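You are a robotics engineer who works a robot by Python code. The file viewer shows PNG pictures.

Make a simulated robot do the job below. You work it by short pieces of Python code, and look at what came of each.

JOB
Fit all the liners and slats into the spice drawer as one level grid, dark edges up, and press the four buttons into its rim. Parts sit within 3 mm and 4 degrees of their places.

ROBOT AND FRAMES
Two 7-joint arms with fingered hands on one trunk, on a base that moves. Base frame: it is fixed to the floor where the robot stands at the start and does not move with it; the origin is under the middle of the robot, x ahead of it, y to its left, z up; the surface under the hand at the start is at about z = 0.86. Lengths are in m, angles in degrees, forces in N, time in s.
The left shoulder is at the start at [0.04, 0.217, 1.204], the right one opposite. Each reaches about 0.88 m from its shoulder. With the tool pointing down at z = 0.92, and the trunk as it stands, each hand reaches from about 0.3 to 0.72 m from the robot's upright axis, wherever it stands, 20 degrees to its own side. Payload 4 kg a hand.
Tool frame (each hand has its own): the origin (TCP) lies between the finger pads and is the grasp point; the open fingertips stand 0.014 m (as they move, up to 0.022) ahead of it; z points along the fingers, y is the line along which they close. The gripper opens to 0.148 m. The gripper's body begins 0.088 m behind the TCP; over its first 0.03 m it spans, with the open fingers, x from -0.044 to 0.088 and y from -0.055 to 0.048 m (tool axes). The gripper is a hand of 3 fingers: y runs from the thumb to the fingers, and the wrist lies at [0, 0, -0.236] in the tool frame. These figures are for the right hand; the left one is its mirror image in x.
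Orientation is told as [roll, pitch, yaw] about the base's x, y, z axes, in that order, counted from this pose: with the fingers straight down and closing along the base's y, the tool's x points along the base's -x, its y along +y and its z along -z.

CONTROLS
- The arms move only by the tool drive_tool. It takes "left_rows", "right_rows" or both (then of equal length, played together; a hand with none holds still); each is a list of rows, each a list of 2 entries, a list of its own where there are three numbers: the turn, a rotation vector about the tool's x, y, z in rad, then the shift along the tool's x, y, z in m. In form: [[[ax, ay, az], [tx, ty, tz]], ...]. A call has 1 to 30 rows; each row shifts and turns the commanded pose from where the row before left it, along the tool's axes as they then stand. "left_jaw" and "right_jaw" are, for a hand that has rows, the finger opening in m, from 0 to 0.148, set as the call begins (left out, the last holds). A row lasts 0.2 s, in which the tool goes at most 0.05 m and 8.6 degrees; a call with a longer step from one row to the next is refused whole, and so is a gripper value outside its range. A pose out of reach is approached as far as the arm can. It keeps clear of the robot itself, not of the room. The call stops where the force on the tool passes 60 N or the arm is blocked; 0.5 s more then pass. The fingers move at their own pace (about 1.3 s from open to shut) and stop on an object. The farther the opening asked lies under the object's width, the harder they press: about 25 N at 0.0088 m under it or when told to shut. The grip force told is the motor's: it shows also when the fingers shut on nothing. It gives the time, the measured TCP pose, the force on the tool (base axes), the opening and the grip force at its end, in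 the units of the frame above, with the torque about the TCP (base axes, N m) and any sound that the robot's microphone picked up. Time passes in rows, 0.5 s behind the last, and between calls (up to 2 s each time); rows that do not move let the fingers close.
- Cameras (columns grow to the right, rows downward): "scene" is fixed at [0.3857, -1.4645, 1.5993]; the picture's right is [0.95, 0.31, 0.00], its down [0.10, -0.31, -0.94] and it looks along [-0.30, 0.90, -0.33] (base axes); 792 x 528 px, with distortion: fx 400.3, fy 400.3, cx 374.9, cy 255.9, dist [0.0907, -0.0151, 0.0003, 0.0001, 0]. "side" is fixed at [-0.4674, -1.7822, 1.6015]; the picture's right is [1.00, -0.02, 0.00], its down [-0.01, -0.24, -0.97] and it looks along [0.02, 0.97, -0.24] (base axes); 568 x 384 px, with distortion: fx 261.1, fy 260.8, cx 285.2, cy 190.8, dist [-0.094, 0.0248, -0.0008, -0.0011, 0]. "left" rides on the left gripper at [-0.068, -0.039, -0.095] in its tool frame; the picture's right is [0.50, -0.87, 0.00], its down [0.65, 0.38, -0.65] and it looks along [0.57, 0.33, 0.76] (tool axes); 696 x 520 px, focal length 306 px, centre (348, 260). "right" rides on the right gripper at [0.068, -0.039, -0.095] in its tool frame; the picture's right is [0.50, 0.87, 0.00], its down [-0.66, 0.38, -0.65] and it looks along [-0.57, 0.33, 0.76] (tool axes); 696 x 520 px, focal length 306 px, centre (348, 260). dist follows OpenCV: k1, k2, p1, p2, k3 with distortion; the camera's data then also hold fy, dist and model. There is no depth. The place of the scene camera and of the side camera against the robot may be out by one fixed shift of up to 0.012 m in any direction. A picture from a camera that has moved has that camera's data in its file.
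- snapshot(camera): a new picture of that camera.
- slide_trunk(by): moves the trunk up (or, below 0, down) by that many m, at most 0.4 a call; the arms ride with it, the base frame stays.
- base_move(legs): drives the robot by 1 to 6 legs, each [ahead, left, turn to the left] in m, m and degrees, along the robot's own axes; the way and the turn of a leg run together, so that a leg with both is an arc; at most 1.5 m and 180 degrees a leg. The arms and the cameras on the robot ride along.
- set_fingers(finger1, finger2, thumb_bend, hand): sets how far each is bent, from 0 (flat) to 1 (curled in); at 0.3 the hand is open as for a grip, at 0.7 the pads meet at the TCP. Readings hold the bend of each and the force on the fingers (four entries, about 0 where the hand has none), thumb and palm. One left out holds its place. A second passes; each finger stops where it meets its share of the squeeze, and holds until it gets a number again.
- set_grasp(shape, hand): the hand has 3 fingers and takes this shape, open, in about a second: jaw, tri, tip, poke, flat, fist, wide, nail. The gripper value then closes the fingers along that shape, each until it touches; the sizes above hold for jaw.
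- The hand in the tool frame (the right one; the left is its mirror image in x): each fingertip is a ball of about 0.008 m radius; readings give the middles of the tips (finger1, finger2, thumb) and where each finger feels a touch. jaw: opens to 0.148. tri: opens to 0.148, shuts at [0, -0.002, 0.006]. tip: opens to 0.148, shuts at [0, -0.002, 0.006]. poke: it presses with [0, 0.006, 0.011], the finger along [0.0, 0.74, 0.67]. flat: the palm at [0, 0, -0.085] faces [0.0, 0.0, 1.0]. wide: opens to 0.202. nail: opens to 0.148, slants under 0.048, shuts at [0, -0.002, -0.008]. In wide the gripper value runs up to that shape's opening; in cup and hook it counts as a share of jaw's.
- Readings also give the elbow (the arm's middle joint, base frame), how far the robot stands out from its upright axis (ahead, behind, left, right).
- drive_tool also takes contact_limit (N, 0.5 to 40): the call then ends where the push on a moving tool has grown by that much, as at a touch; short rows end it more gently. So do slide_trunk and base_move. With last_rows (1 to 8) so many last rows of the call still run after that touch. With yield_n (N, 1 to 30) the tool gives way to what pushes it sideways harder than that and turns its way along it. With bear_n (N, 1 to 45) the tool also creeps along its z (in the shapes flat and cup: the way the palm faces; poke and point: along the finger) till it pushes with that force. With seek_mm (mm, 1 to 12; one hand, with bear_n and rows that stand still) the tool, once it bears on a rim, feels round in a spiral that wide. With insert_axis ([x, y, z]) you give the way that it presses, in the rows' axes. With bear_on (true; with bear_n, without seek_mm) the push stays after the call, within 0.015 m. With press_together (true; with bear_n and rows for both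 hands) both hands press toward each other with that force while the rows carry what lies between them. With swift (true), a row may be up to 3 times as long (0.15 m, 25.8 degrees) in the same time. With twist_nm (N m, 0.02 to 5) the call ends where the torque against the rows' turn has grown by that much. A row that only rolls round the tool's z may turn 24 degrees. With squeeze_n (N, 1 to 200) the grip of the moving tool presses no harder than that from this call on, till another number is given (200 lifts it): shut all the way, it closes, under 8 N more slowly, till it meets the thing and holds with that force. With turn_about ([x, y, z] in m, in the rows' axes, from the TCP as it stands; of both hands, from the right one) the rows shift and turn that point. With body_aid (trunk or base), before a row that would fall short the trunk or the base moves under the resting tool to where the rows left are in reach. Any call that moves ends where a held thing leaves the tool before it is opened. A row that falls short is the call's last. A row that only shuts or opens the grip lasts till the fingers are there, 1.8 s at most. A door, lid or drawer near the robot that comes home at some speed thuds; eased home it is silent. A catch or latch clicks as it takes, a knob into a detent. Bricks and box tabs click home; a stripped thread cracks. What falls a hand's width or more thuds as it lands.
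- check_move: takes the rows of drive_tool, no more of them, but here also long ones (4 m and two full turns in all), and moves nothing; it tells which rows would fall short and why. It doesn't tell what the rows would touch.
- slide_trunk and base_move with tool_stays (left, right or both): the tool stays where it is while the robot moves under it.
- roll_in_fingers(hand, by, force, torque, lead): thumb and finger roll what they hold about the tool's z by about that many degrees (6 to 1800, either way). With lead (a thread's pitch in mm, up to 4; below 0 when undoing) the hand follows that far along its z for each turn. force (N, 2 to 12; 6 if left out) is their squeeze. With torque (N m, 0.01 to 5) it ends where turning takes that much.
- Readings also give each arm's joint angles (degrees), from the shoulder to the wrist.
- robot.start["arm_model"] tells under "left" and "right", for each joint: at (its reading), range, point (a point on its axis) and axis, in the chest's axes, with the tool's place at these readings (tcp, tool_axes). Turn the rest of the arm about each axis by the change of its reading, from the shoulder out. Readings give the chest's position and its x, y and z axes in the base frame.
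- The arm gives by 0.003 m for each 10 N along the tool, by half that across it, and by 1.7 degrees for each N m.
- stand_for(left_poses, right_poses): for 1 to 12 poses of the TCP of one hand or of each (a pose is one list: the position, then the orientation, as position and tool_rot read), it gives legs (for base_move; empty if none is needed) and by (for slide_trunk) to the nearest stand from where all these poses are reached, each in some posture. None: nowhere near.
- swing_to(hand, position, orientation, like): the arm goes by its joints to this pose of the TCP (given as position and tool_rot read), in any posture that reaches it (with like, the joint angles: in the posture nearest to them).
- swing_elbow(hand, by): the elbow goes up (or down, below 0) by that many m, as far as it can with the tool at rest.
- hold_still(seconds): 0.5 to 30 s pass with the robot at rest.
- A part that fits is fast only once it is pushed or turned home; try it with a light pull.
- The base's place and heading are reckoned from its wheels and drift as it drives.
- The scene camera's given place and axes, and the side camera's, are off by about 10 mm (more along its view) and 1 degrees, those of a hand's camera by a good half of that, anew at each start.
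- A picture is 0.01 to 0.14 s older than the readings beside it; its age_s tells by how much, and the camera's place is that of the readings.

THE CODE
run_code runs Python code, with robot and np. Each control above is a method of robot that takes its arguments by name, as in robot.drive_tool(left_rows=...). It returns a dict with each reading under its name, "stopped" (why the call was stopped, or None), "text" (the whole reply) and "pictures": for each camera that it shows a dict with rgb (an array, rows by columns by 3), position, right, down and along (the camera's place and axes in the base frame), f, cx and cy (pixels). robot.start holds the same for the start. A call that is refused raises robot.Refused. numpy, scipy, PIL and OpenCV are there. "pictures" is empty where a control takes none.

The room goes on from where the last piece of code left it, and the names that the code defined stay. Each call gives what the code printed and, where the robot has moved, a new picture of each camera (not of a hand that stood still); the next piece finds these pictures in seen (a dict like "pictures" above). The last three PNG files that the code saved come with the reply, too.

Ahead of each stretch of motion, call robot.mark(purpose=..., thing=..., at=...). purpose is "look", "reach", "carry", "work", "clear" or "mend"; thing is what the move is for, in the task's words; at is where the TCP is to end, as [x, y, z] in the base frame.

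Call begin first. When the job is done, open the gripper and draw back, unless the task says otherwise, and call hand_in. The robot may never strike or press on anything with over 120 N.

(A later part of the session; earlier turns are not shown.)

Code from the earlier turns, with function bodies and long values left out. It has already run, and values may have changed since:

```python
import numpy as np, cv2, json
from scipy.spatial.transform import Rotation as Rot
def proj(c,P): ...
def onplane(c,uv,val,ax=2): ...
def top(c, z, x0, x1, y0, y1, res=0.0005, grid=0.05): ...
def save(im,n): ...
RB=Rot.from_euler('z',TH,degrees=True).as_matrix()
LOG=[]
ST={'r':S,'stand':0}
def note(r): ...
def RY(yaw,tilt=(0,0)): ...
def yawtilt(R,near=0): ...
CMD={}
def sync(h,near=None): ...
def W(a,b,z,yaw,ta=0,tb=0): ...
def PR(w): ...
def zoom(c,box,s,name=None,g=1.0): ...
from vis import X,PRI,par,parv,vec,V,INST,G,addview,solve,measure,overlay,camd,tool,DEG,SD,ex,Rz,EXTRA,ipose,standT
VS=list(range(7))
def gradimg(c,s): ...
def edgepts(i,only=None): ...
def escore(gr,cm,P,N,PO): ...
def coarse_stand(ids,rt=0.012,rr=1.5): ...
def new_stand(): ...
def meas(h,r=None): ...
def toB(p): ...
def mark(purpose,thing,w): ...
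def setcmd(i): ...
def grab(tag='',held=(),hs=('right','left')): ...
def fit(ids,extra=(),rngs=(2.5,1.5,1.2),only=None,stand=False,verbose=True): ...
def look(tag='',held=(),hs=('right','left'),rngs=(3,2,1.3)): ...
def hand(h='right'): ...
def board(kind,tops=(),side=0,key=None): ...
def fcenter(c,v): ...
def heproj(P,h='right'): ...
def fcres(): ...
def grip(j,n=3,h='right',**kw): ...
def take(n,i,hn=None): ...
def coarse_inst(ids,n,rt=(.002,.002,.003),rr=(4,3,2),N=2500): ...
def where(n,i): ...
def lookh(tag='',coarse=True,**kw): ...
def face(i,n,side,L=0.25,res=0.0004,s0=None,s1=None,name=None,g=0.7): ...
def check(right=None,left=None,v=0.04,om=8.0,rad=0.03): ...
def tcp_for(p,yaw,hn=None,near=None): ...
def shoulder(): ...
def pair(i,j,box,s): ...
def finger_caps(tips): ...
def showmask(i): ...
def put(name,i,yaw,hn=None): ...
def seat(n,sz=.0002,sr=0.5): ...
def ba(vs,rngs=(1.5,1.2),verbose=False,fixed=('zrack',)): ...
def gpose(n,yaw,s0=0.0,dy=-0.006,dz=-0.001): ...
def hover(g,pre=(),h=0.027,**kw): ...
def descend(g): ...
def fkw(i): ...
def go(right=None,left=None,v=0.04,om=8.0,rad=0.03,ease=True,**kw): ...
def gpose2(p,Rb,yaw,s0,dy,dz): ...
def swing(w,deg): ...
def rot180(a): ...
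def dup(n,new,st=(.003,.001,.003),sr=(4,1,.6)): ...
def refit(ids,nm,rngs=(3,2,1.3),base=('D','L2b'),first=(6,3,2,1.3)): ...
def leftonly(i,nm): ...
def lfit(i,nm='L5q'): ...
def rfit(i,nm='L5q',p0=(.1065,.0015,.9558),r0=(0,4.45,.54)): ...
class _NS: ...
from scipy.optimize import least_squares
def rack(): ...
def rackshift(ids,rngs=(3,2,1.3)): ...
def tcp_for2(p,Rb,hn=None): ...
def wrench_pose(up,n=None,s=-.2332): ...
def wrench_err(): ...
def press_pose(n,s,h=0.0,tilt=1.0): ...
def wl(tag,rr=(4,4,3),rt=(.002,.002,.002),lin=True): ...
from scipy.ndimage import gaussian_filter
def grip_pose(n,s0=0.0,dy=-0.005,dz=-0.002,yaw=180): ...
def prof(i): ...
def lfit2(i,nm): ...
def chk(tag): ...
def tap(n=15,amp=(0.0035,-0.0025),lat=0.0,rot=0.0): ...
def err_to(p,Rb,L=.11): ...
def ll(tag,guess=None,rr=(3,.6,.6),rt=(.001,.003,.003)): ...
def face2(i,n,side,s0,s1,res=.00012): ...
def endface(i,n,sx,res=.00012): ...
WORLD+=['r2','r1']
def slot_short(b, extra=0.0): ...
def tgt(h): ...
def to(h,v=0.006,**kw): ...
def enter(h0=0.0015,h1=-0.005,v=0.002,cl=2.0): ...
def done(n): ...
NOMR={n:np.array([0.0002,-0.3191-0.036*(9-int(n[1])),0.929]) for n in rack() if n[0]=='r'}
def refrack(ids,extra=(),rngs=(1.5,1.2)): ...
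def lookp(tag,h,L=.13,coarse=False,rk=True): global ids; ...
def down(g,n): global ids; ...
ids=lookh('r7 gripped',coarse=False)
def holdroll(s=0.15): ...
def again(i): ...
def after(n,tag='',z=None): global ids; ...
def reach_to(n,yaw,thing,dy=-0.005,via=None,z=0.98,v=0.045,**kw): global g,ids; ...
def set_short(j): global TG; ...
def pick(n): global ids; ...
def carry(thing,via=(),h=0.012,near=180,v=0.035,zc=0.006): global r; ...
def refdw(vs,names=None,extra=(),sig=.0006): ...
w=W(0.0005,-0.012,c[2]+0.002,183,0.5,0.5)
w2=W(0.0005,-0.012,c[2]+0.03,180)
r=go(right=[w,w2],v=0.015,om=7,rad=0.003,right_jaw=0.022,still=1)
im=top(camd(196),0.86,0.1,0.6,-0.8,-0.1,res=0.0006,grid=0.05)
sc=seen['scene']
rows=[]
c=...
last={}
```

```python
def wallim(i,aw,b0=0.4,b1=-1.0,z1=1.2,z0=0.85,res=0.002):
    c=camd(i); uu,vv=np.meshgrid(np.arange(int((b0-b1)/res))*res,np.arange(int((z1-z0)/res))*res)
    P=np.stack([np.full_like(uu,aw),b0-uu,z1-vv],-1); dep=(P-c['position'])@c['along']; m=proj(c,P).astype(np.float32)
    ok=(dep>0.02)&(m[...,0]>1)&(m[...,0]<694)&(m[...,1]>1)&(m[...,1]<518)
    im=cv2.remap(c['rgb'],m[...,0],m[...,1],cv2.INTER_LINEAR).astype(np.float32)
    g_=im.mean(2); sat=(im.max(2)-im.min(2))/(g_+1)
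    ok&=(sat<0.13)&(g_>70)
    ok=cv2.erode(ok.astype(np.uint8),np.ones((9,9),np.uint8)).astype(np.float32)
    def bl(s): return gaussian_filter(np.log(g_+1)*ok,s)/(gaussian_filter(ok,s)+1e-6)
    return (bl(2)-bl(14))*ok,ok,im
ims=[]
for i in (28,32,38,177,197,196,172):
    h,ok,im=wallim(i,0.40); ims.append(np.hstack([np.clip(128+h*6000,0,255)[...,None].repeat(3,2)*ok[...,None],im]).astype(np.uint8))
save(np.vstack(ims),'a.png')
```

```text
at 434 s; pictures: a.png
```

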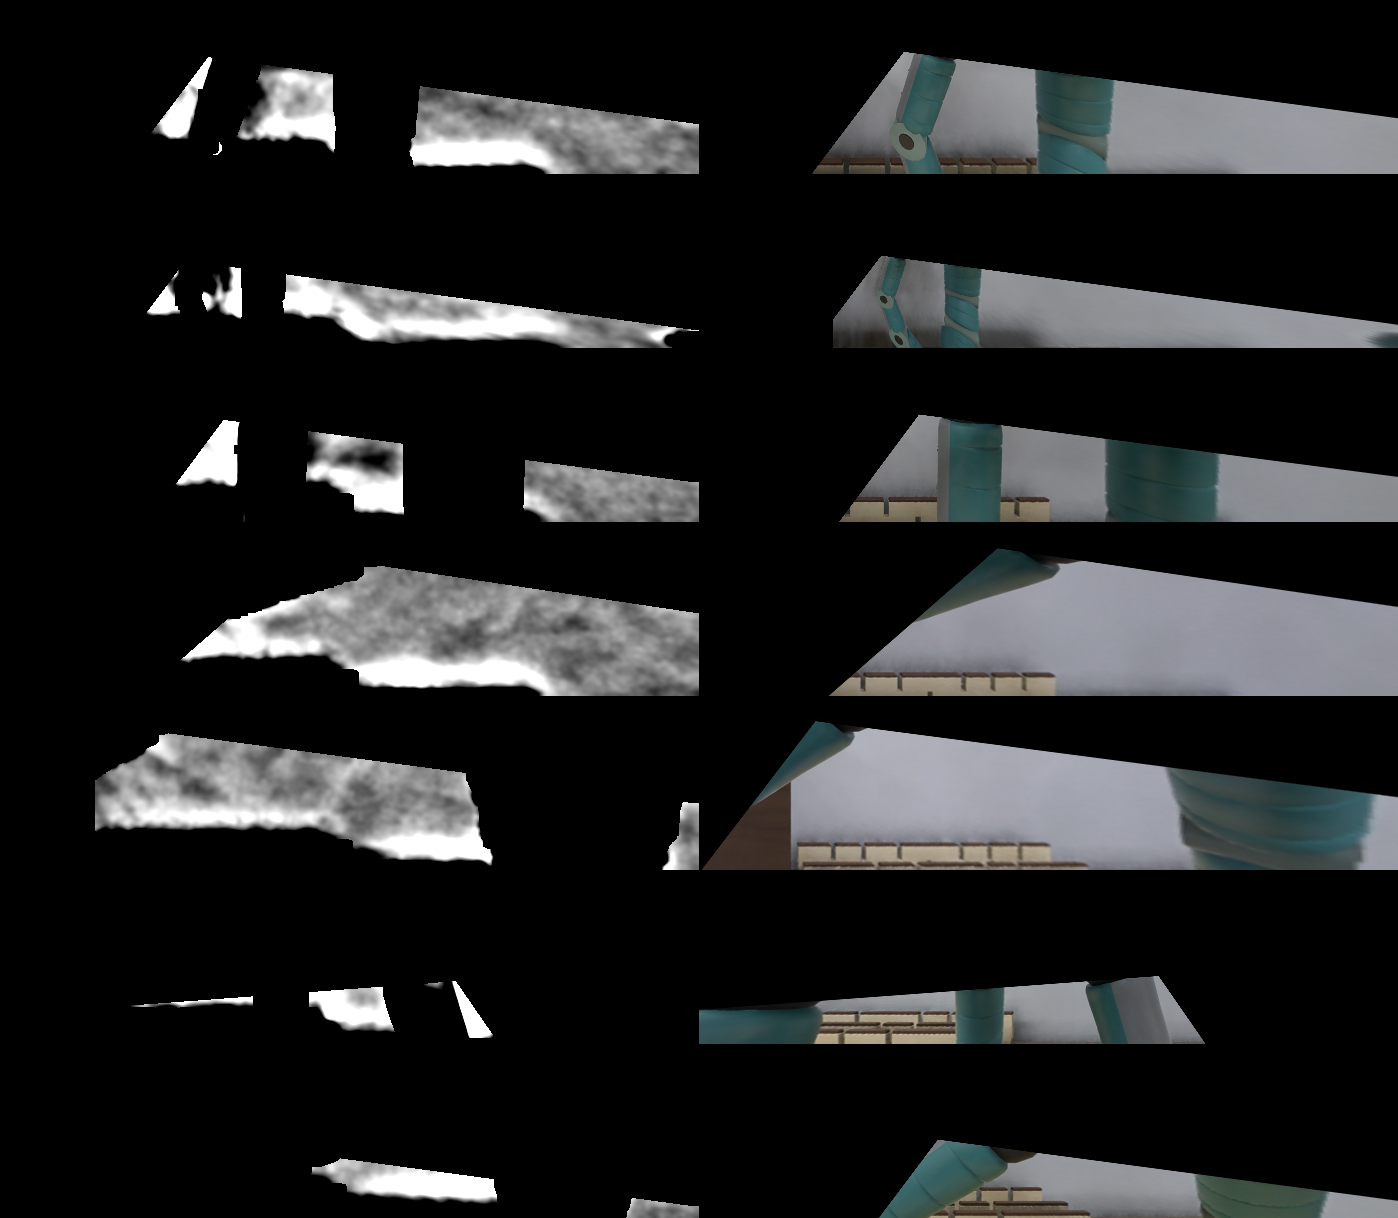

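```python
def wallim(i,aw,b0=0.4,b1=-1.0,z1=1.2,z0=0.955,res=0.002,s1=1.5,s2=7):
    c=camd(i); uu,vv=np.meshgrid(np.arange(int((b0-b1)/res))*res,np.arange(int((z1-z0)/res))*res)
    P=np.stack([np.full_like(uu,aw),b0-uu,z1-vv],-1); dep=(P-c['position'])@c['along']; m=proj(c,P).astype(np.float32)
    ok=(dep>0.02)&(m[...,0]>1)&(m[...,0]<694)&(m[...,1]>1)&(m[...,1]<518)
    im=cv2.remap(c['rgb'].astype(np.float32),m[...,0],m[...,1],cv2.INTER_LINEAR)
    g_=im.mean(2); sat=(im.max(2)-im.min(2))/(g_+1)
    ok&=(sat<0.13)&(g_>70)
    ok=cv2.erode(ok.astype(np.uint8),np.ones((13,13),np.uint8)).astype(np.float32)
    def bl(s): return gaussian_filter(np.log(np.maximum(g_,1))*ok,s)/(gaussian_filter(ok,s)+1e-6)
    h=bl(s1)-bl(s2); h=h-gaussian_filter(h*ok,s2)/(gaussian_filter(ok,s2)+1e-6)
    return np.clip(h,-.008,.008)*ok,ok
groups=dict(A=[177,179,181,183],B=[197,199,201,203,217,219],C=[28],D=[0],E=[2],F=[38],G=[32])
aws=np.arange(0.385,0.47,0.005); out={}
for aw in aws:
    H={}
    for k,vs in groups.items():
        hs=[wallim(i,aw) for i in vs]; ok=np.min([h[1] for h in hs],0); H[k]=(np.mean([h[0] for h in hs],0)*ok,ok)
    for a in H:
        for b in H:
            if a<b:
                m=(H[a][1]*H[b][1])>0
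                out.setdefault(a+b,[]).append(np.corrcoef(H[a][0][m],H[b][0][m])[0,1] if m.sum()>1500 else np.nan)
print('aw ',' '.join('%5.3f'%a for a in aws))
for k,v in out.items():
    if np.isfinite(v).any(): print(k,' ',' '.join('%5.2f'%a for a in v))
```

```text
aw  0.385 0.390 0.395 0.400 0.405 0.410 0.415 0.420 0.425 0.430 0.435 0.440 0.445 0.450 0.455 0.460 0.465
AB    0.70  0.64  0.59  0.56  0.53  0.49  0.44  0.38  0.33  0.29  0.26  0.23  0.19  0.16  0.12  0.11  0.08
AC    0.35  0.27  0.18  0.09  0.06  0.04  0.03  0.03  0.02  0.02  0.00 -0.03 -0.04 -0.04 -0.07 -0.06 -0.07
AD    0.34  0.39  0.26  0.08  0.07  0.13  0.16  0.17  0.14  0.08  0.09  0.11  0.12  0.11  0.07 -0.05 -0.09
AE    0.36  0.36  0.24  0.06 -0.05 -0.03  0.00  0.06  0.03  0.06  0.05 -0.01 -0.06 -0.07 -0.01  0.05  0.08
AF   -0.04 -0.13 -0.18 -0.18 -0.13 -0.17 -0.18 -0.23 -0.26 -0.30 -0.23 -0.19 -0.14 -0.08 -0.04  0.01  0.09
AG    0.28  0.30  0.20  0.09  0.03  0.07   nan   nan   nan   nan   nan   nan   nan   nan   nan   nan   nan
BC    0.37  0.29  0.21  0.17  0.14  0.11  0.07  0.05  0.04  0.07  0.09  0.11  0.11  0.09  0.08  0.09  0.01
BD    0.49  0.56  0.44  0.25  0.13  0.11  0.11  0.08  0.06  0.06  0.07  0.08  0.08  0.04 -0.00 -0.02 -0.02
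BE    0.41  0.42  0.31  0.14  0.01 -0.04 -0.05 -0.06 -0.07 -0.07 -0.07 -0.07 -0.08 -0.08 -0.07 -0.05 -0.03
BF    0.08  0.05  0.00  0.00  0.02  0.01  0.01 -0.02 -0.04 -0.06 -0.07 -0.08 -0.09 -0.09 -0.09 -0.09 -0.09
BG    0.28  0.22 -0.02 -0.15 -0.13 -0.08 -0.09 -0.10 -0.08 -0.06 -0.08 -0.09 -0.14 -0.16   nan   nan   nan
CD    0.22  0.24  0.16  0.04 -0.07 -0.05  0.05  0.14  0.14  0.12  0.09  0.06  0.10  0.14  0.18  0.16  0.12
CE    0.27  0.24  0.07 -0.11 -0.23 -0.31 -0.27 -0.17 -0.04  0.07  0.13  0.10  0.03 -0.01 -0.02 -0.03  0.02
DE    0.47  0.45  0.45  0.44  0.44  0.43  0.41  0.39  0.35  0.36  0.34  0.29  0.25  0.21  0.19  0.09  0.07
DF    0.08 -0.01 -0.14 -0.22 -0.21 -0.21 -0.28 -0.26 -0.25 -0.25 -0.26 -0.20 -0.06  0.02  0.09  0.16  0.20
DG    0.24  0.13 -0.23 -0.15  0.03   nan   nan   nan   nan   nan   nan   nan   nan   nan   nan   nan   nan
EF    0.21  0.16  0.08  0.00 -0.00 -0.02 -0.04 -0.04 -0.02 -0.00  0.02 -0.04 -0.05 -0.10 -0.13 -0.17 -0.20
EG    0.05  0.05 -0.17 -0.19   nan   nan   nan   nan   nan   nan   nan   nan   nan   nan   nan   nan   nan
FG    0.14  0.08 -0.06 -0.21 -0.37 -0.54 -0.51 -0.37   nan   nan   nan   nan   nan   nan   nan   nan   nan
at 434 s; pictures: none, as the robot has not moved
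```

```python
D_=[]
for r_ in LOG:
    for h in ('right','left'):
        if h+'_bend' in r_ and r_[h+'_gripper_force']<1:
            for k in range(3):
                t=np.array(r_[h+'_fingertips'][k]); D_.append((k==2,r_[h+'_bend'][k],np.hypot(t[0],t[1]),t[2],r_[h+'_grip_width']))
D_=np.array(D_)
for th in (0,1):
    d=D_[D_[:,0]==th]
    for b in np.unique(d[:,1]): 
        m=d[:,1]==b; print('thumb' if th else 'finger',b,m.sum(),(d[m,2:].mean(0)*1e3).round(1))
for r_ in LOG:
    if r_.get('right_gripper_force',0)>10 and r_['time_s'] in (97.1,100.6,119.8,139.9,174.2,253.1,415.9,422.7): print(r_['time_s'],r_['right_bend'],(np.array(r_['right_fingertips'])*1e3).round(1).tolist(),r_['right_finger forces'],r_.get('right_touch'))
```

```text
finger 0.04 3 [110.4 -11.7 200.6]
finger 0.05 327 [110.2 -12.5 201.2]
finger 0.06 6 [108.7 -11.  196. ]
finger 0.3 10 [ 81.7   5.8 147.7]
finger 0.55 1 [34.5  6.2 33.4]
finger 0.56 1 [35.4  6.5 33.4]
finger 0.57 4 [32.7  6.  28.3]
finger 0.59 1 [26.9  7.2 26.7]
finger 0.6 2 [26.2  5.9 37.2]
finger 0.61 22 [24.2  5.8 32.8]
finger 0.62 28 [23.2  6.  30.6]
finger 0.63 21 [20.7  6.1 26.1]
finger 0.64 16 [18.7  6.2 21.7]
finger 0.65 10 [17.8  6.  21.1]
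finger 0.7 2 [12.8  1.8 28.9]
thumb 0.0 167 [109.2 -14.3 201.3]
thumb 0.29 1 [106.6  -9.1 172.8]
thumb 0.3 5 [ 82.1   5.5 147.7]
thumb 0.6 1 [25.5  4.9 37.2]
thumb 0.61 13 [24.3  6.1 33.1]
thumb 0.62 14 [22.5  5.8 29.8]
thumb 0.63 9 [21.   6.3 25.8]
thumb 0.64 8 [18.8  5.8 21.9]
thumb 0.65 7 [18.3  6.  22.9]
thumb 0.66 1 [ 9.4  2.1 26.7]
thumb 0.67 1 [ 7.3  2.  33.4]
97.1 [0.56, 0.56, 0.68] [[28.9, 18.9, 6.2], [-27.7, 20.2, 5.9], [-0.1, -3.3, -0.3]] [7.8, 7.5, 0.0, 0.0, 23.4, 0.0] [[0.028, 0.0137, 0.0074], [-0.0276, 0.0137, 0.0057], [-0.0002, 0.0026, -0.0002]]
100.6 [0.7, 0.65, 0.64] [[6.8, 6.9, 4.2], [-17.2, 9.9, 3.3], [0.4, -17.3, 4.6]] [4.8, 0.0, 0.1, 0.0, 7.0, 0.1] [[0.0069, -0.0004, 0.0041], None, [0.0003, -0.0119, 0.0049]]
119.8 [0.67, 0.68, 0.67] [[6.3, 12.7, 4.2], [-3.4, 13.8, 6.8], [-0.2, -6.8, 2.9]] [29.4, 33.6, 0.0, 0.0, 18.4, 0.0] [[0.0033, 0.012, 0.0048], [-0.0012, 0.0114, 0.0066], [-0.0011, -0.002, 0.0016]]
139.9 [0.68, 0.69, 0.66] [[5.2, 13.8, 6.6], [-3.2, 12.3, 6.6], [0.0, -9.0, 1.2]] [38.2, 37.4, 0.1, 0.1, 13.4, 0.1] [[0.003, 0.0106, 0.0069], [-0.0023, 0.0098, 0.0072], [-0.0002, -0.0041, 0.0018]]
174.2 [0.7, 0.69, 0.65] [[4.1, 10.5, 6.2], [-4.5, 11.8, 6.1], [-0.5, -14.0, 2.6]] [27.1, 35.8, 0.0, 0.0, 24.4, 0.0] [[0.029, 0.0161, -0.0305], [-0.0305, 0.0187, -0.0344], [0.0008, -0.0091, 0.0041]]
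253.1 [0.71, 0.71, 0.66] [[4.6, 3.8, 4.4], [-5.8, 4.5, 4.1], [0.0, -14.0, 4.7]] [0.1, 0.0, 0.0, 0.1, 21.5, 0.1] [None, None, [-0.0003, -0.0092, 0.0056]]
415.9 [0.71, 0.71, 0.66] [[6.2, 5.7, 2.7], [-3.7, 4.8, 3.7], [0.0, -13.2, 5.2]] [0.0, 24.2, 0.0, 0.0, 23.4, 0.1] [None, [-0.0006, 0.0018, 0.0038], [0.0002, -0.0081, 0.0047]]
422.7 [0.74, 0.7, 0.66] [[0.0, 5.0, -0.1], [-9.5, 1.8, 5.0], [-0.2, -13.9, 4.0]] [0.0, 31.7, 0.1, 0.1, 26.9, 0.1] [None, [-0.0057, -0.0018, 0.0043], [-0.0022, -0.0096, 0.0048]]
at 434 s; pictures: none, as the robot has not moved
```

```python
done_=True
def psi():
    A=np.array(ST['r']['chest axes']); Rs,ts=standT(ST['stand']); x=Rs@(A[0]@RB); return np.degrees(np.arctan2(x[1],x[0]))
print(psi(),shoulder())
def lean_pose(n,yaw,lean,s0=0.0,yb=0.0065,zt=-0.005):
    # board top-centre point at s0 lies at (0,yb,zt) in the tool; wrist leans to the thumb's side
    q,Q=ipose(n,VS[-1]); R=RY(yaw)@Rot.from_rotvec([-lean*DEG,0,0]).as_matrix()
    p=q+Q[:,0]*s0-R@[0,yb,zt]; y,t=yawtilt(R,yaw); return np.r_[p,y,t]
g=lean_pose('L6',270,15); R_=PR(g)[1] if isinstance(PR(g),tuple) else None
print(g,R_)
mark('reach','long slat',g[:3])
r=note(robot.base_move(legs=[[0,0,17]],tool_stays='both')); print(r['stopped'],r['robot x, y, heading'],r['time_s'])
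new_stand(); sync('right'); sync('left'); ids=look('stand 5')
print(psi(),shoulder())
```

```text
12.431488379539907 [-0.3715 -0.1951  1.2073]
[  0.3512  -0.0128   0.9225 270.      -0.     -15.    ] [[ 0.      0.9659  0.2588]
 [ 1.     -0.     -0.    ]
 [ 0.      0.2588 -0.9659]]
None [0.067, 0.1794, 36.8] 436.6
coarse stand [0. 4. 0.] 0.5 0.8133017430958648
view 234 right n 653 med 0.21 >1px 0.09 dt [-1.2  0.7 -0.1] dr [-0.04  0.03  0.04] 
view 235 left n 1271 med 0.13 >1px 0.02 dt [ 1.2 -0.7  0. ] dr [ 0.06 -0.06  0.  ] 
  right at [-0.0002 -0.0131  0.9626] [179.82  -0.22   0.25] moved est by [0.6 2.3 0.5] [ 0.42 -0.18  0.02]
  left at [-0.1704  0.3612  1.1302] [145.99  -0.19  -0.17] moved est by [-1.6  1.  -0.2] [ 0.59  0.04 -0.09]
29.506198571079185 [-0.3151 -0.1635  1.2069]
at 437 s; pictures: scene, right, left, side
```

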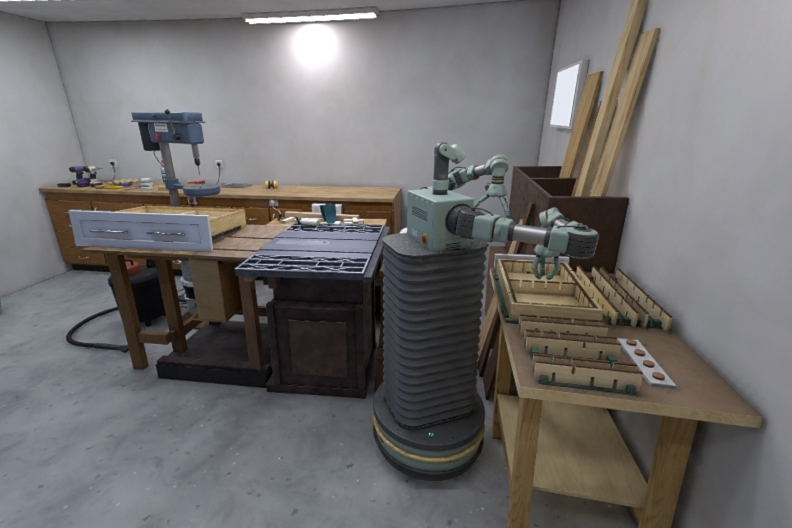

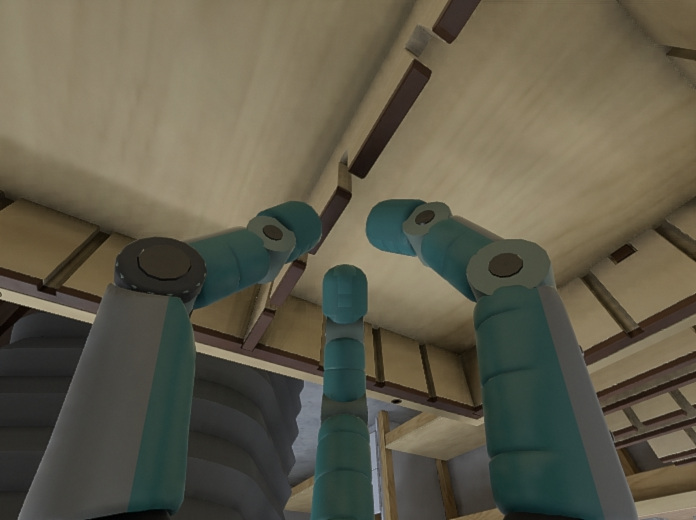

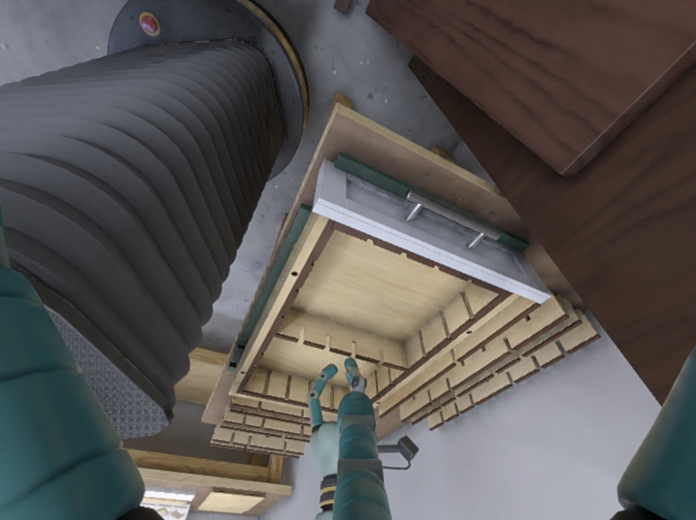

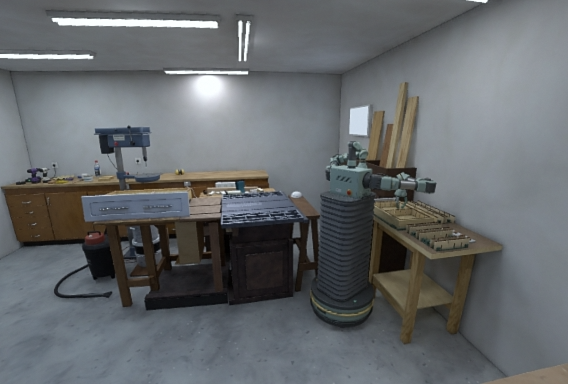

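```python
def fingers(f1=None,f2=None,th=None):
    kw={k:v for k,v in (('finger1',f1),('finger2',f2),('thumb_bend',th)) if v is not None}
    r=note(robot.set_fingers(hand='right',**kw)); print('t=%.1f'%r['time_s'],r['stopped'],'bend',r['right_bend'],r['right_shape'],'F',(np.array(r['right_force'])@RB).round(1),'T',(np.array(r['right_torque'])@RB).round(2)); hand(); return r
r=fingers(0.57,0.57,0.67)
g=lean_pose('L6',270,15,s0=-0.005); hv=lean_pose('L6',270,15,s0=-0.005,yb=0.002); hv[2]+=0.026; hv[0]-=0.008
c=CMD['right']
P=[W(0.01,c[1],0.975,190),W(0.2,-0.015,0.975,255,0,-10),hv]
r=check(right=P+[g,g+[0,0,0.025,0,0,0],g+[-0.02,0,0.085,0,0,0],W(0.011,0,1.005,270,0,-15),W(0.011,0,0.95,270,0,-15)])
```

```text
t=438.1 None bend [0.56, 0.56, 0.66] fingers F [ 0.9  0.7 -0.3] T [-0.02  0.01 -0.02]
  tips [[29.4, 16.6, 5.6], [-29.2, 16.8, 5.8], [0.0, -13.9, 5.3]] ff [0.0, 0.1, 0.1, 0.1, 0.0, 0.0] w 0.0274 g 0.0 []
every row is in reach
at 438 s; pictures: scene, right, side
```

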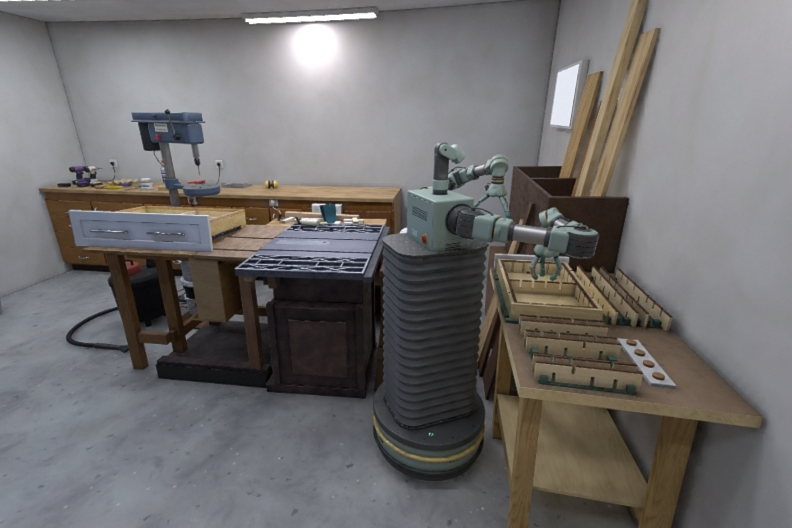

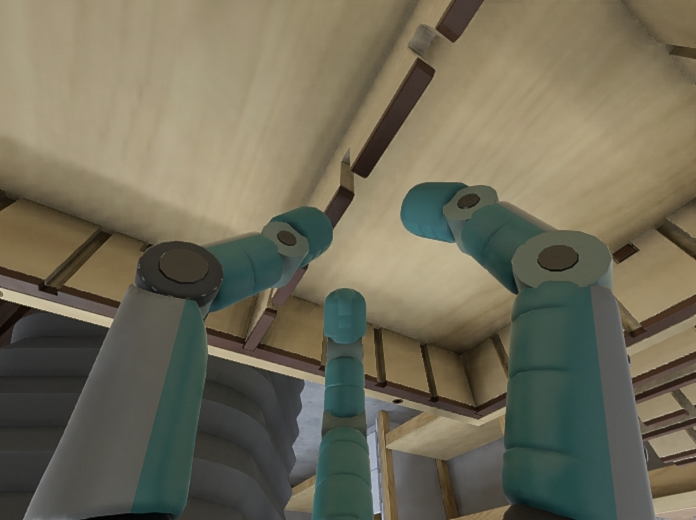

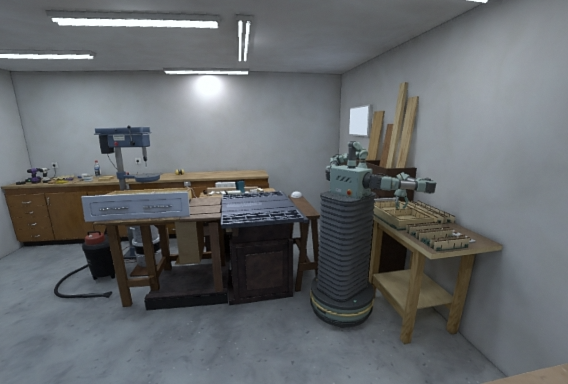

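```python
g=W(0.348,-0.020,0.9242,270,0,-15); hv=g+[-0.004,0,0.029,0,0,0]
mark('reach','long slat',g[:3])
c=CMD['right']
P=[W(0.02,c[1],0.975,190),W(0.2,-0.018,0.975,255,0,-12),hv+[-0.025,0,0.006,0,0,0],hv]
r=go(right=P,v=0.03,om=7,rad=0.015,still=1)
ids=look('L6 hover'); refrack(ids); where('L6',ids[0])
save(overlay(ids[0]),'a.png'); save(zoom(V[ids[1]],(380,280,620,520),5),'b.png')
```

```text
t=442.9 right cmd [ 0.344  -0.02    0.9532] [270.   0. -15.] err [ 1.3  2.9  1.5  0.3  0.1 -0.3] F [ 0.3  0.3 -1.1] T [ 0.01 -0.02  0.01] w 0.0274 g 0.0 q [  92   37 -102   49 -117   85 -161]
   ['stops so far: 1, the hardest at 65 N']
view 236 right n 497 med 0.22 >1px 0.08 dt [ 0.8 -0.6  1.6] dr [ 0.02  0.03 -0.02] 
view 237 left n 1357 med 0.13 >1px 0.01 dt [ 1.3 -0.7  0.1] dr [ 0.06 -0.06 -0.  ] 
  right at [ 0.3466 -0.0187  0.9548] [270.23   0.14 -15.24] moved est by [2.6 1.3 1.6] [ 0.23  0.14 -0.24]
  left at [-0.1704  0.3612  1.1303] [146.    -0.19  -0.17] moved est by [0.  0.1 0.1] [ 0.01 -0.   -0.  ]
view 236 right n 517 med 0.14 >1px 0.01 dt [ 1.  -0.5  1.3] dr [-0.02 -0.05 -0.01] 
view 237 left n 1348 med 0.13 >1px 0.01 dt [ 1.2 -0.6  0.2] dr [ 0.07 -0.06  0.01] 
  right at [ 0.3468 -0.0186  0.9545] [270.24   0.1  -15.31] moved est by [ 0.2  0.1 -0.3] [ 0.02 -0.04 -0.08]
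  L6 top-mid [356.2 -12.6 929. ] yaw 90.01 up tilt(a,b) -0.24 -0.04 bottom ends [ 356.5 -244.6  868.9] [356.4 219.4 869.2]
at 443 s; pictures: scene, right, side, a.png, b.png
```

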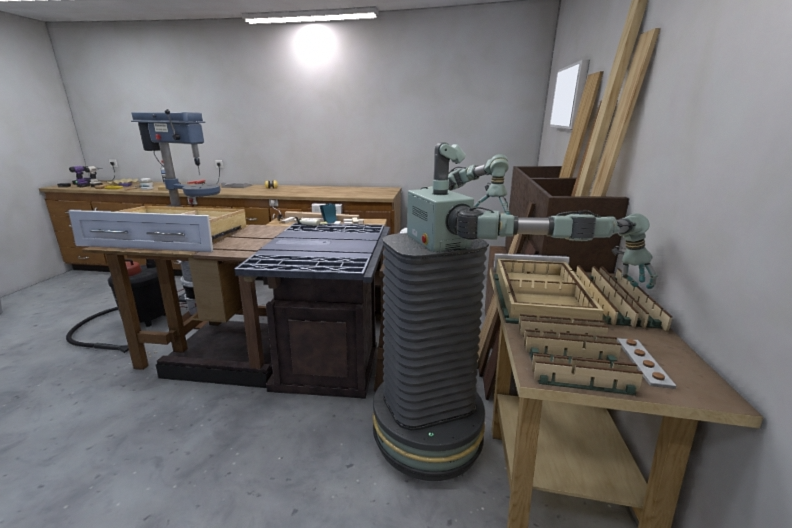

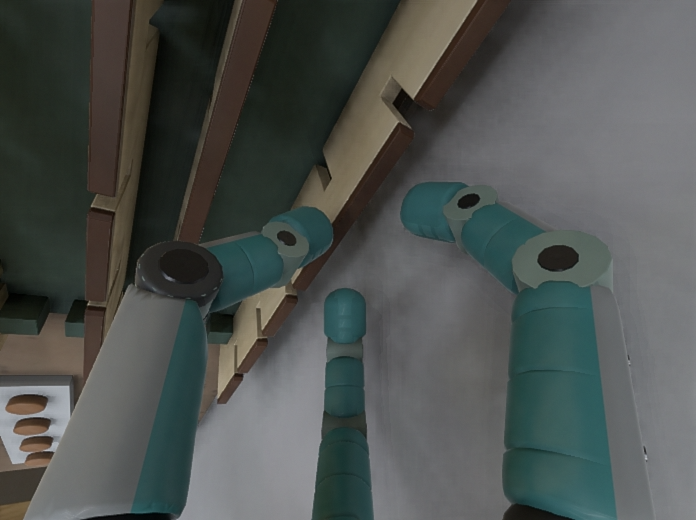

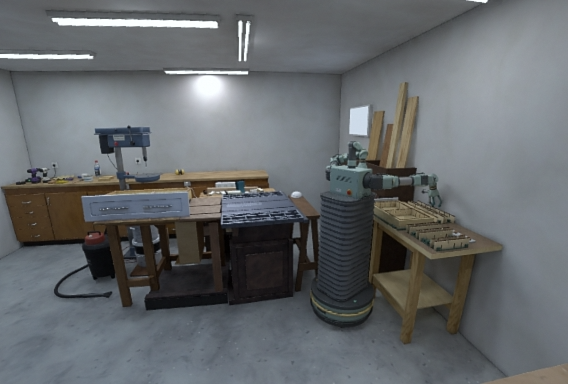

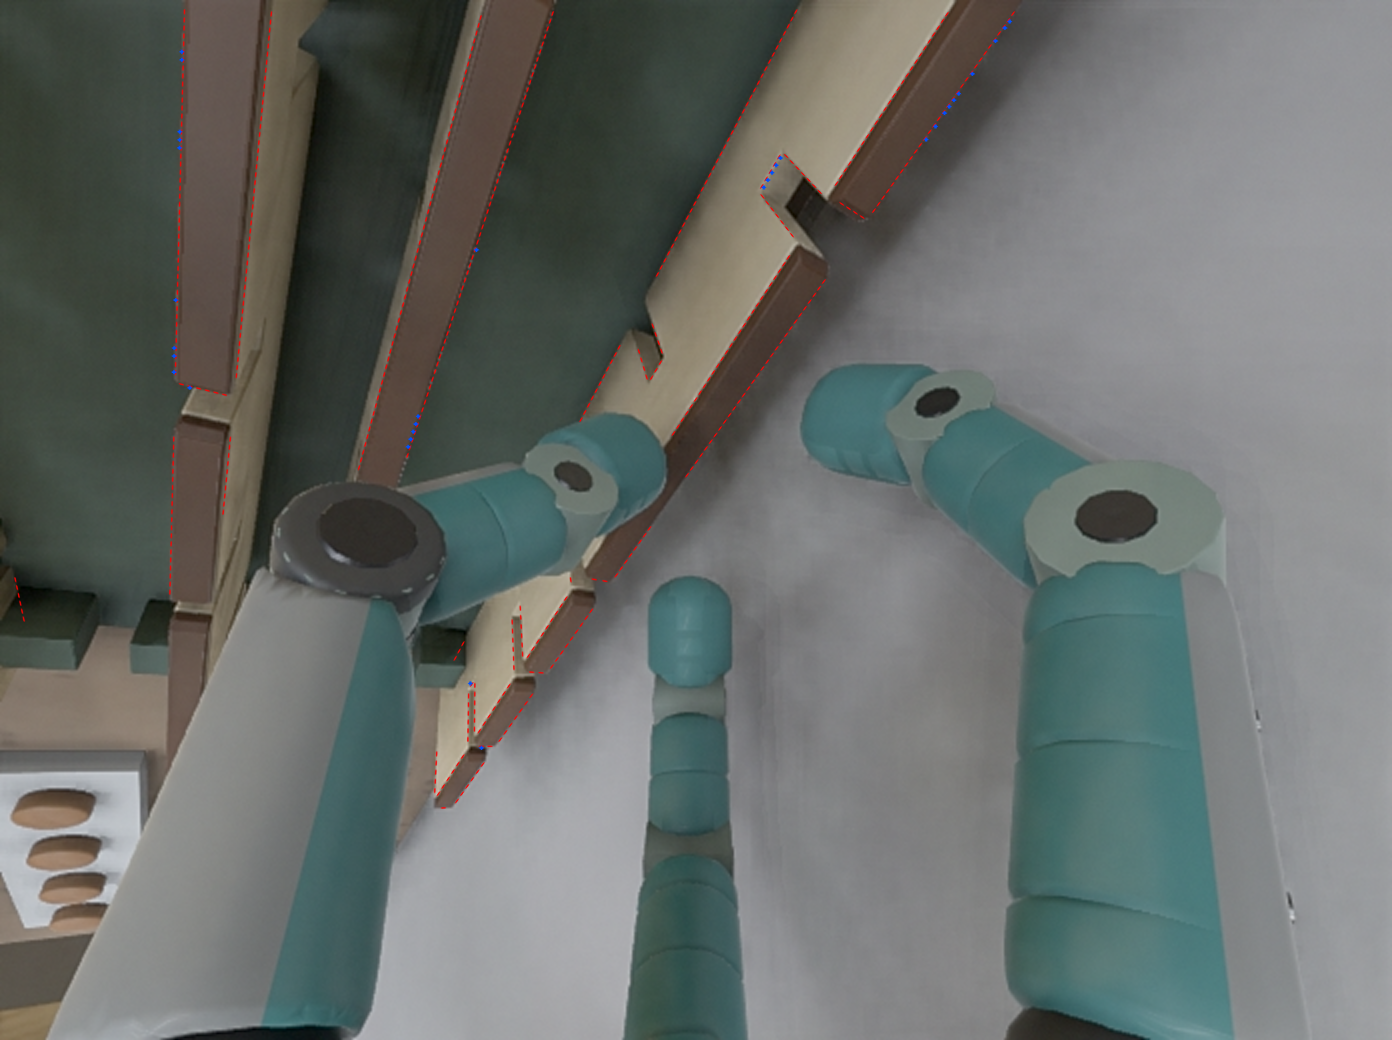

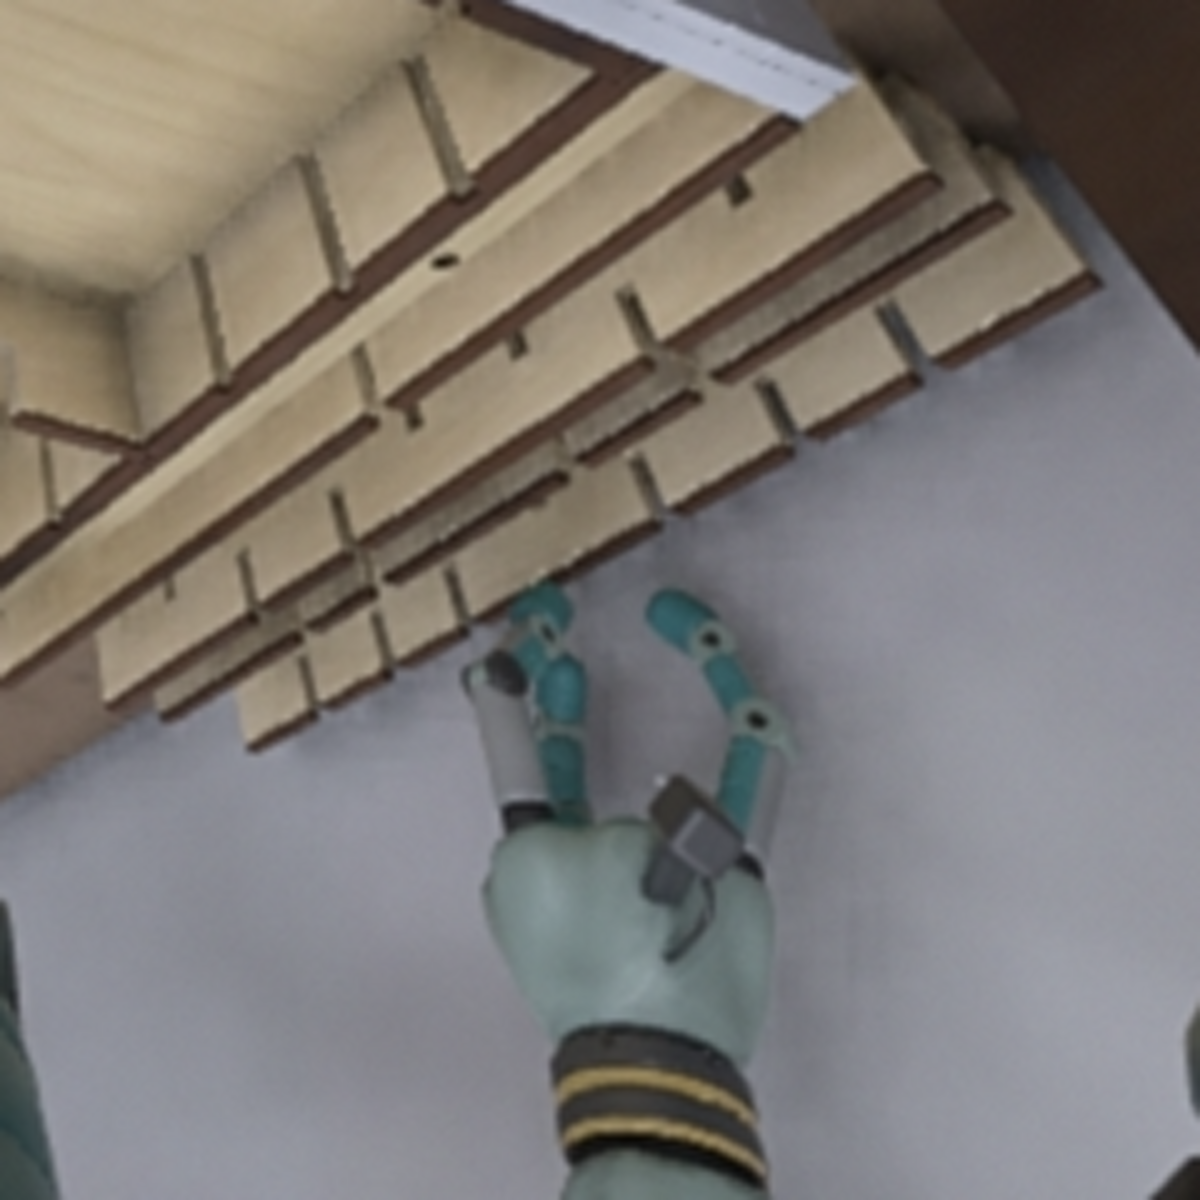

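```python
P=[W(0.3508,-0.020,0.942,270,0,-15),W(0.3508,-0.020,0.9255,270,0,-15),W(0.349,-0.020,0.9242,270,0,-15)]
r=go(right=P,v=0.006,om=2,rad=0.002,contact_limit=3,still=1)
hand()
ids=look('L6 at grip'); refrack(ids); where('L6',ids[0])
def intool(n):
    p,R=tool(ids[0]); q,Q=ipose(n,ids[0]); print('board in tool',(R.T@(q-p)*1e3).round(1),'tips in board frame',[(Q.T@(p+R@np.array(t)-q)*1e3).round(1).tolist() for t in ST['r']['right_fingertips']])
intool('L6')
```

```text
t=444.9 right cmd [ 0.349  -0.02    0.9242] [270.   0. -15.] err [-2.4  0.2 -0.7 -0.3 -0.1  0.3] F [-0.7  0.2 -0.4] T [-0.   -0.01  0.01] w 0.0276 g 0.1 q [  89   36 -101   47 -116   82 -161]
   ['stops so far: 1, the hardest at 65 N']
  tips [[29.4, 16.6, 5.6], [-29.2, 16.8, 5.8], [0.0, -13.9, 5.3]] ff [0.1, 0.2, 0.0, 0.0, 0.1, 0.0] w 0.0276 g 0.1 []
view 238 right n 137 med 0.64 >1px 0.23 dt [ 0.3 -0.5 -0.2] dr [0.   0.02 0.05] 
view 239 left n 1340 med 0.15 >1px 0.01 dt [ 0.8 -0.7  0.2] dr [ 0.07 -0.1   0.04] 
  right at [ 0.3467 -0.0204  0.9225] [269.81   0.04 -14.66] moved est by [-2.3 -0.4 -1.7] [-0.19  0.04  0.34]
  left at [-0.1709  0.3611  1.1304] [146.03  -0.18  -0.22] moved est by [-0.5 -0.2  0.1] [ 0.03  0.02 -0.05]
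view 238 right n 143 med 0.47 >1px 0.14 dt [ 0.2 -1.5 -1.3] dr [-0.05  0.    0.  ] 
view 239 left n 1335 med 0.14 >1px 0.01 dt [ 1.  -0.7  0.1] dr [ 0.06 -0.09  0.02] 
  right at [ 0.3466 -0.0215  0.9214] [269.76  -0.03 -14.68] moved est by [-0.1 -1.  -1.2] [-0.05 -0.06 -0.02]
  L6 top-mid [355.3 -13.3 928.7] yaw 90.09 up tilt(a,b) -0.25 0.01 bottom ends [ 355.9 -245.3  868.7] [355.2 218.7 868.6]
board in tool [ 8.2 10.3 -4.9] tips in board frame [[21.1, -8.9, -8.5], [-37.5, -8.8, -8.7], [-8.1, 20.9, -15.9]]
at 445 s; pictures: scene, right, side
```

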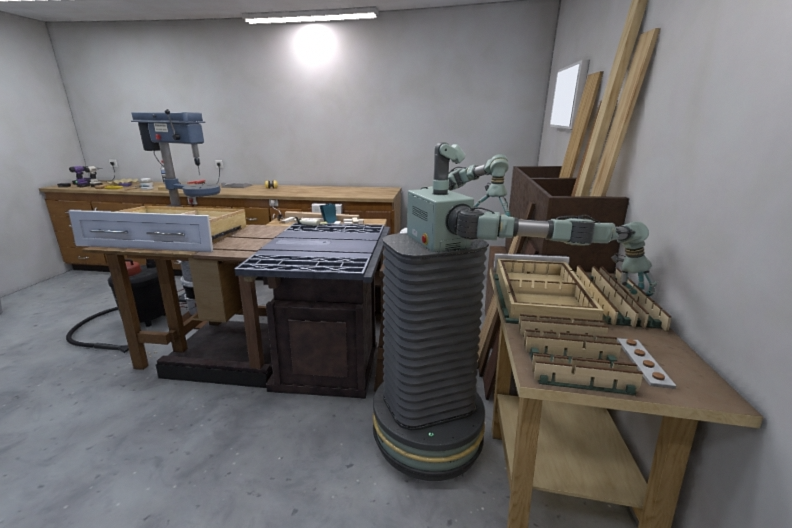

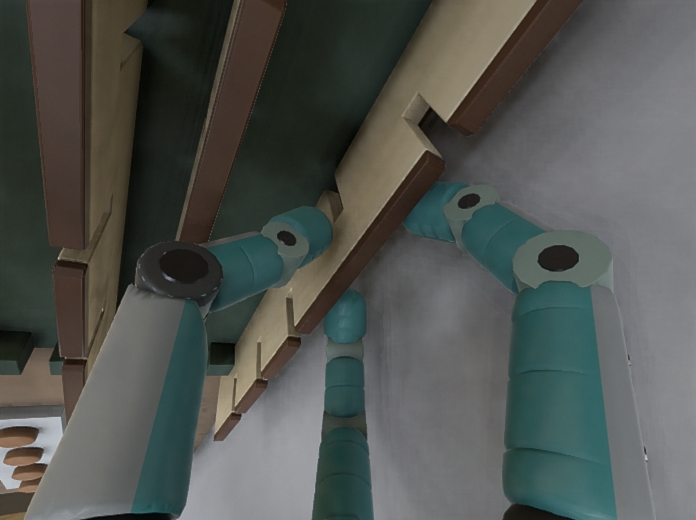

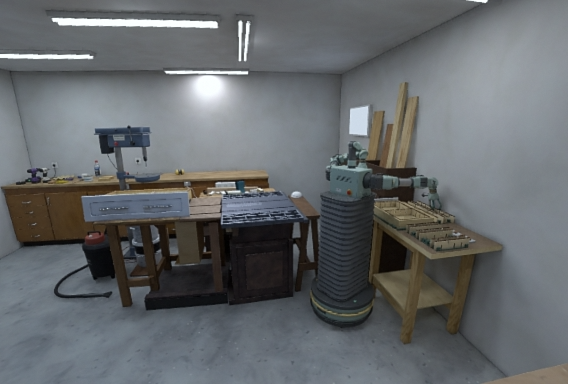

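```python
def coarse_view(i,names,rt=.003,rr=.4,N=2500):
    P,Nn,PO,cm=edgepts(i,names); gr=gradimg(V[i],1.5); p,R=tool(i)
    sg=np.r_[[rt]*3,[rr*DEG]*3]; rs=np.random.default_rng(0); mu=np.zeros(6); C=np.diag(sg**2)/2; bx=mu
    for it in range(9):
        xs=np.r_[[bx],rs.multivariate_normal(mu,C,N if it==0 else 500)]; Rs=Rot.from_rotvec(-xs[:,3:]).as_matrix()
        s=escore(gr,cm,np.einsum('kij,knj->kni',Rs,P[None]-p-xs[:,None,:3])+p,Nn,PO)-1.0*((xs/sg)**2).sum(1)
        k=np.argsort(-s)[:40]; bx,bs=xs[k[0]],s[k[0]]; mu=xs[k].mean(0); C=np.cov(xs[k].T)*1.5+np.diag((sg*0.01)**2)
    print('  coarse view',(bx[:3]*1e3).round(1),(bx[3:]/DEG).round(2),'score %.2f'%(bs/len(P)))
    pt,Rt_=p+bx[:3],Rot.from_rotvec(bx[3:]).as_matrix()@R
    ks=['v%d.%s%d'%(i,c,j) for c in 'tr' for j in range(3)]
    def f(x):
        for k,v in zip(ks,x): X[k]=v
        a,b=tool(i); return np.r_[a-pt,Rot.from_matrix(b@Rt_.T).as_rotvec()]*1e3
    x=least_squares(f,[X[k] for k in ks],x_scale=1e-3).x; f(x)
for n in ('L1','L3','L4','L6'):
    for k in range(3): X[n+'.t%d'%k]=NOMR[n][k]; X[n+'.r%d'%k]=0
i=ids[0]
for c_ in 'tr':
    for j in range(3): X['v%d.%s%d'%(i,c_,j)]=0
coarse_view(i,['L3','L4'])
fit(ids,only=[n for n in WORLD if n!='L6'],rngs=(2,1.3)); setcmd(i)
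coarse_inst(ids,'L6',rt=(.001,.004,.001),rr=(5,.3,.3))
for k in range(3): PRI['L6.t%d'%k]=(X['L6.t%d'%k],.003); PRI['L6.r%d'%k]=(X['L6.r%d'%k],2*DEG)
fit(ids,extra=['L6'],rngs=(2,1.3)); setcmd(i); where('L6',i); intool('L6')
save(overlay(i),'a.png')
```

```text
coarse view [1.5 3.4 1.3] [ 0.1  -0.01 -0.05] score 0.40
view 238 right n 306 med 0.71 >1px 0.43 dt [1.1 2.  0.2] dr [ 0.03 -0.02 -0.24] 
view 239 left n 1340 med 0.15 >1px 0.01 dt [ 0.9 -0.7  0. ] dr [ 0.07 -0.1   0.03] 
  right at [ 0.3475 -0.0179  0.9229] [269.51  -0.01 -14.7 ] moved est by [0.9 3.5 1.6] [-0.25  0.01 -0.02]
  coarse L6 [ 0.4  2.8 -1.4] [-3.04 -0.09 -0.12] score 0.63
view 238 right n 520 med 0.22 >1px 0.10 dt [1.2 2.6 0.6] dr [-0.13 -0.09 -0.14] 
view 239 left n 1343 med 0.14 >1px 0.01 dt [ 1.2 -0.7  0.4] dr [ 0.08 -0.03  0.02] 
  right at [ 0.3475 -0.0173  0.9233] [269.63  -0.14 -14.78] moved est by [0.1 0.6 0.3] [ 0.13 -0.13 -0.08]
  L6 top-mid [352.4 -11.7 928.7] yaw 90.24 up tilt(a,b) -3.48 -0.42 bottom ends [ 357.  -243.2  867.2] [355.1 220.8 870.5]
board in tool [ 5.7  6.1 -4.1] tips in board frame [[23.5, -12.4, -7.6], [-35.1, -12.1, -7.3], [-5.6, 17.8, -13.1]]
at 445 s; pictures: a.png
```

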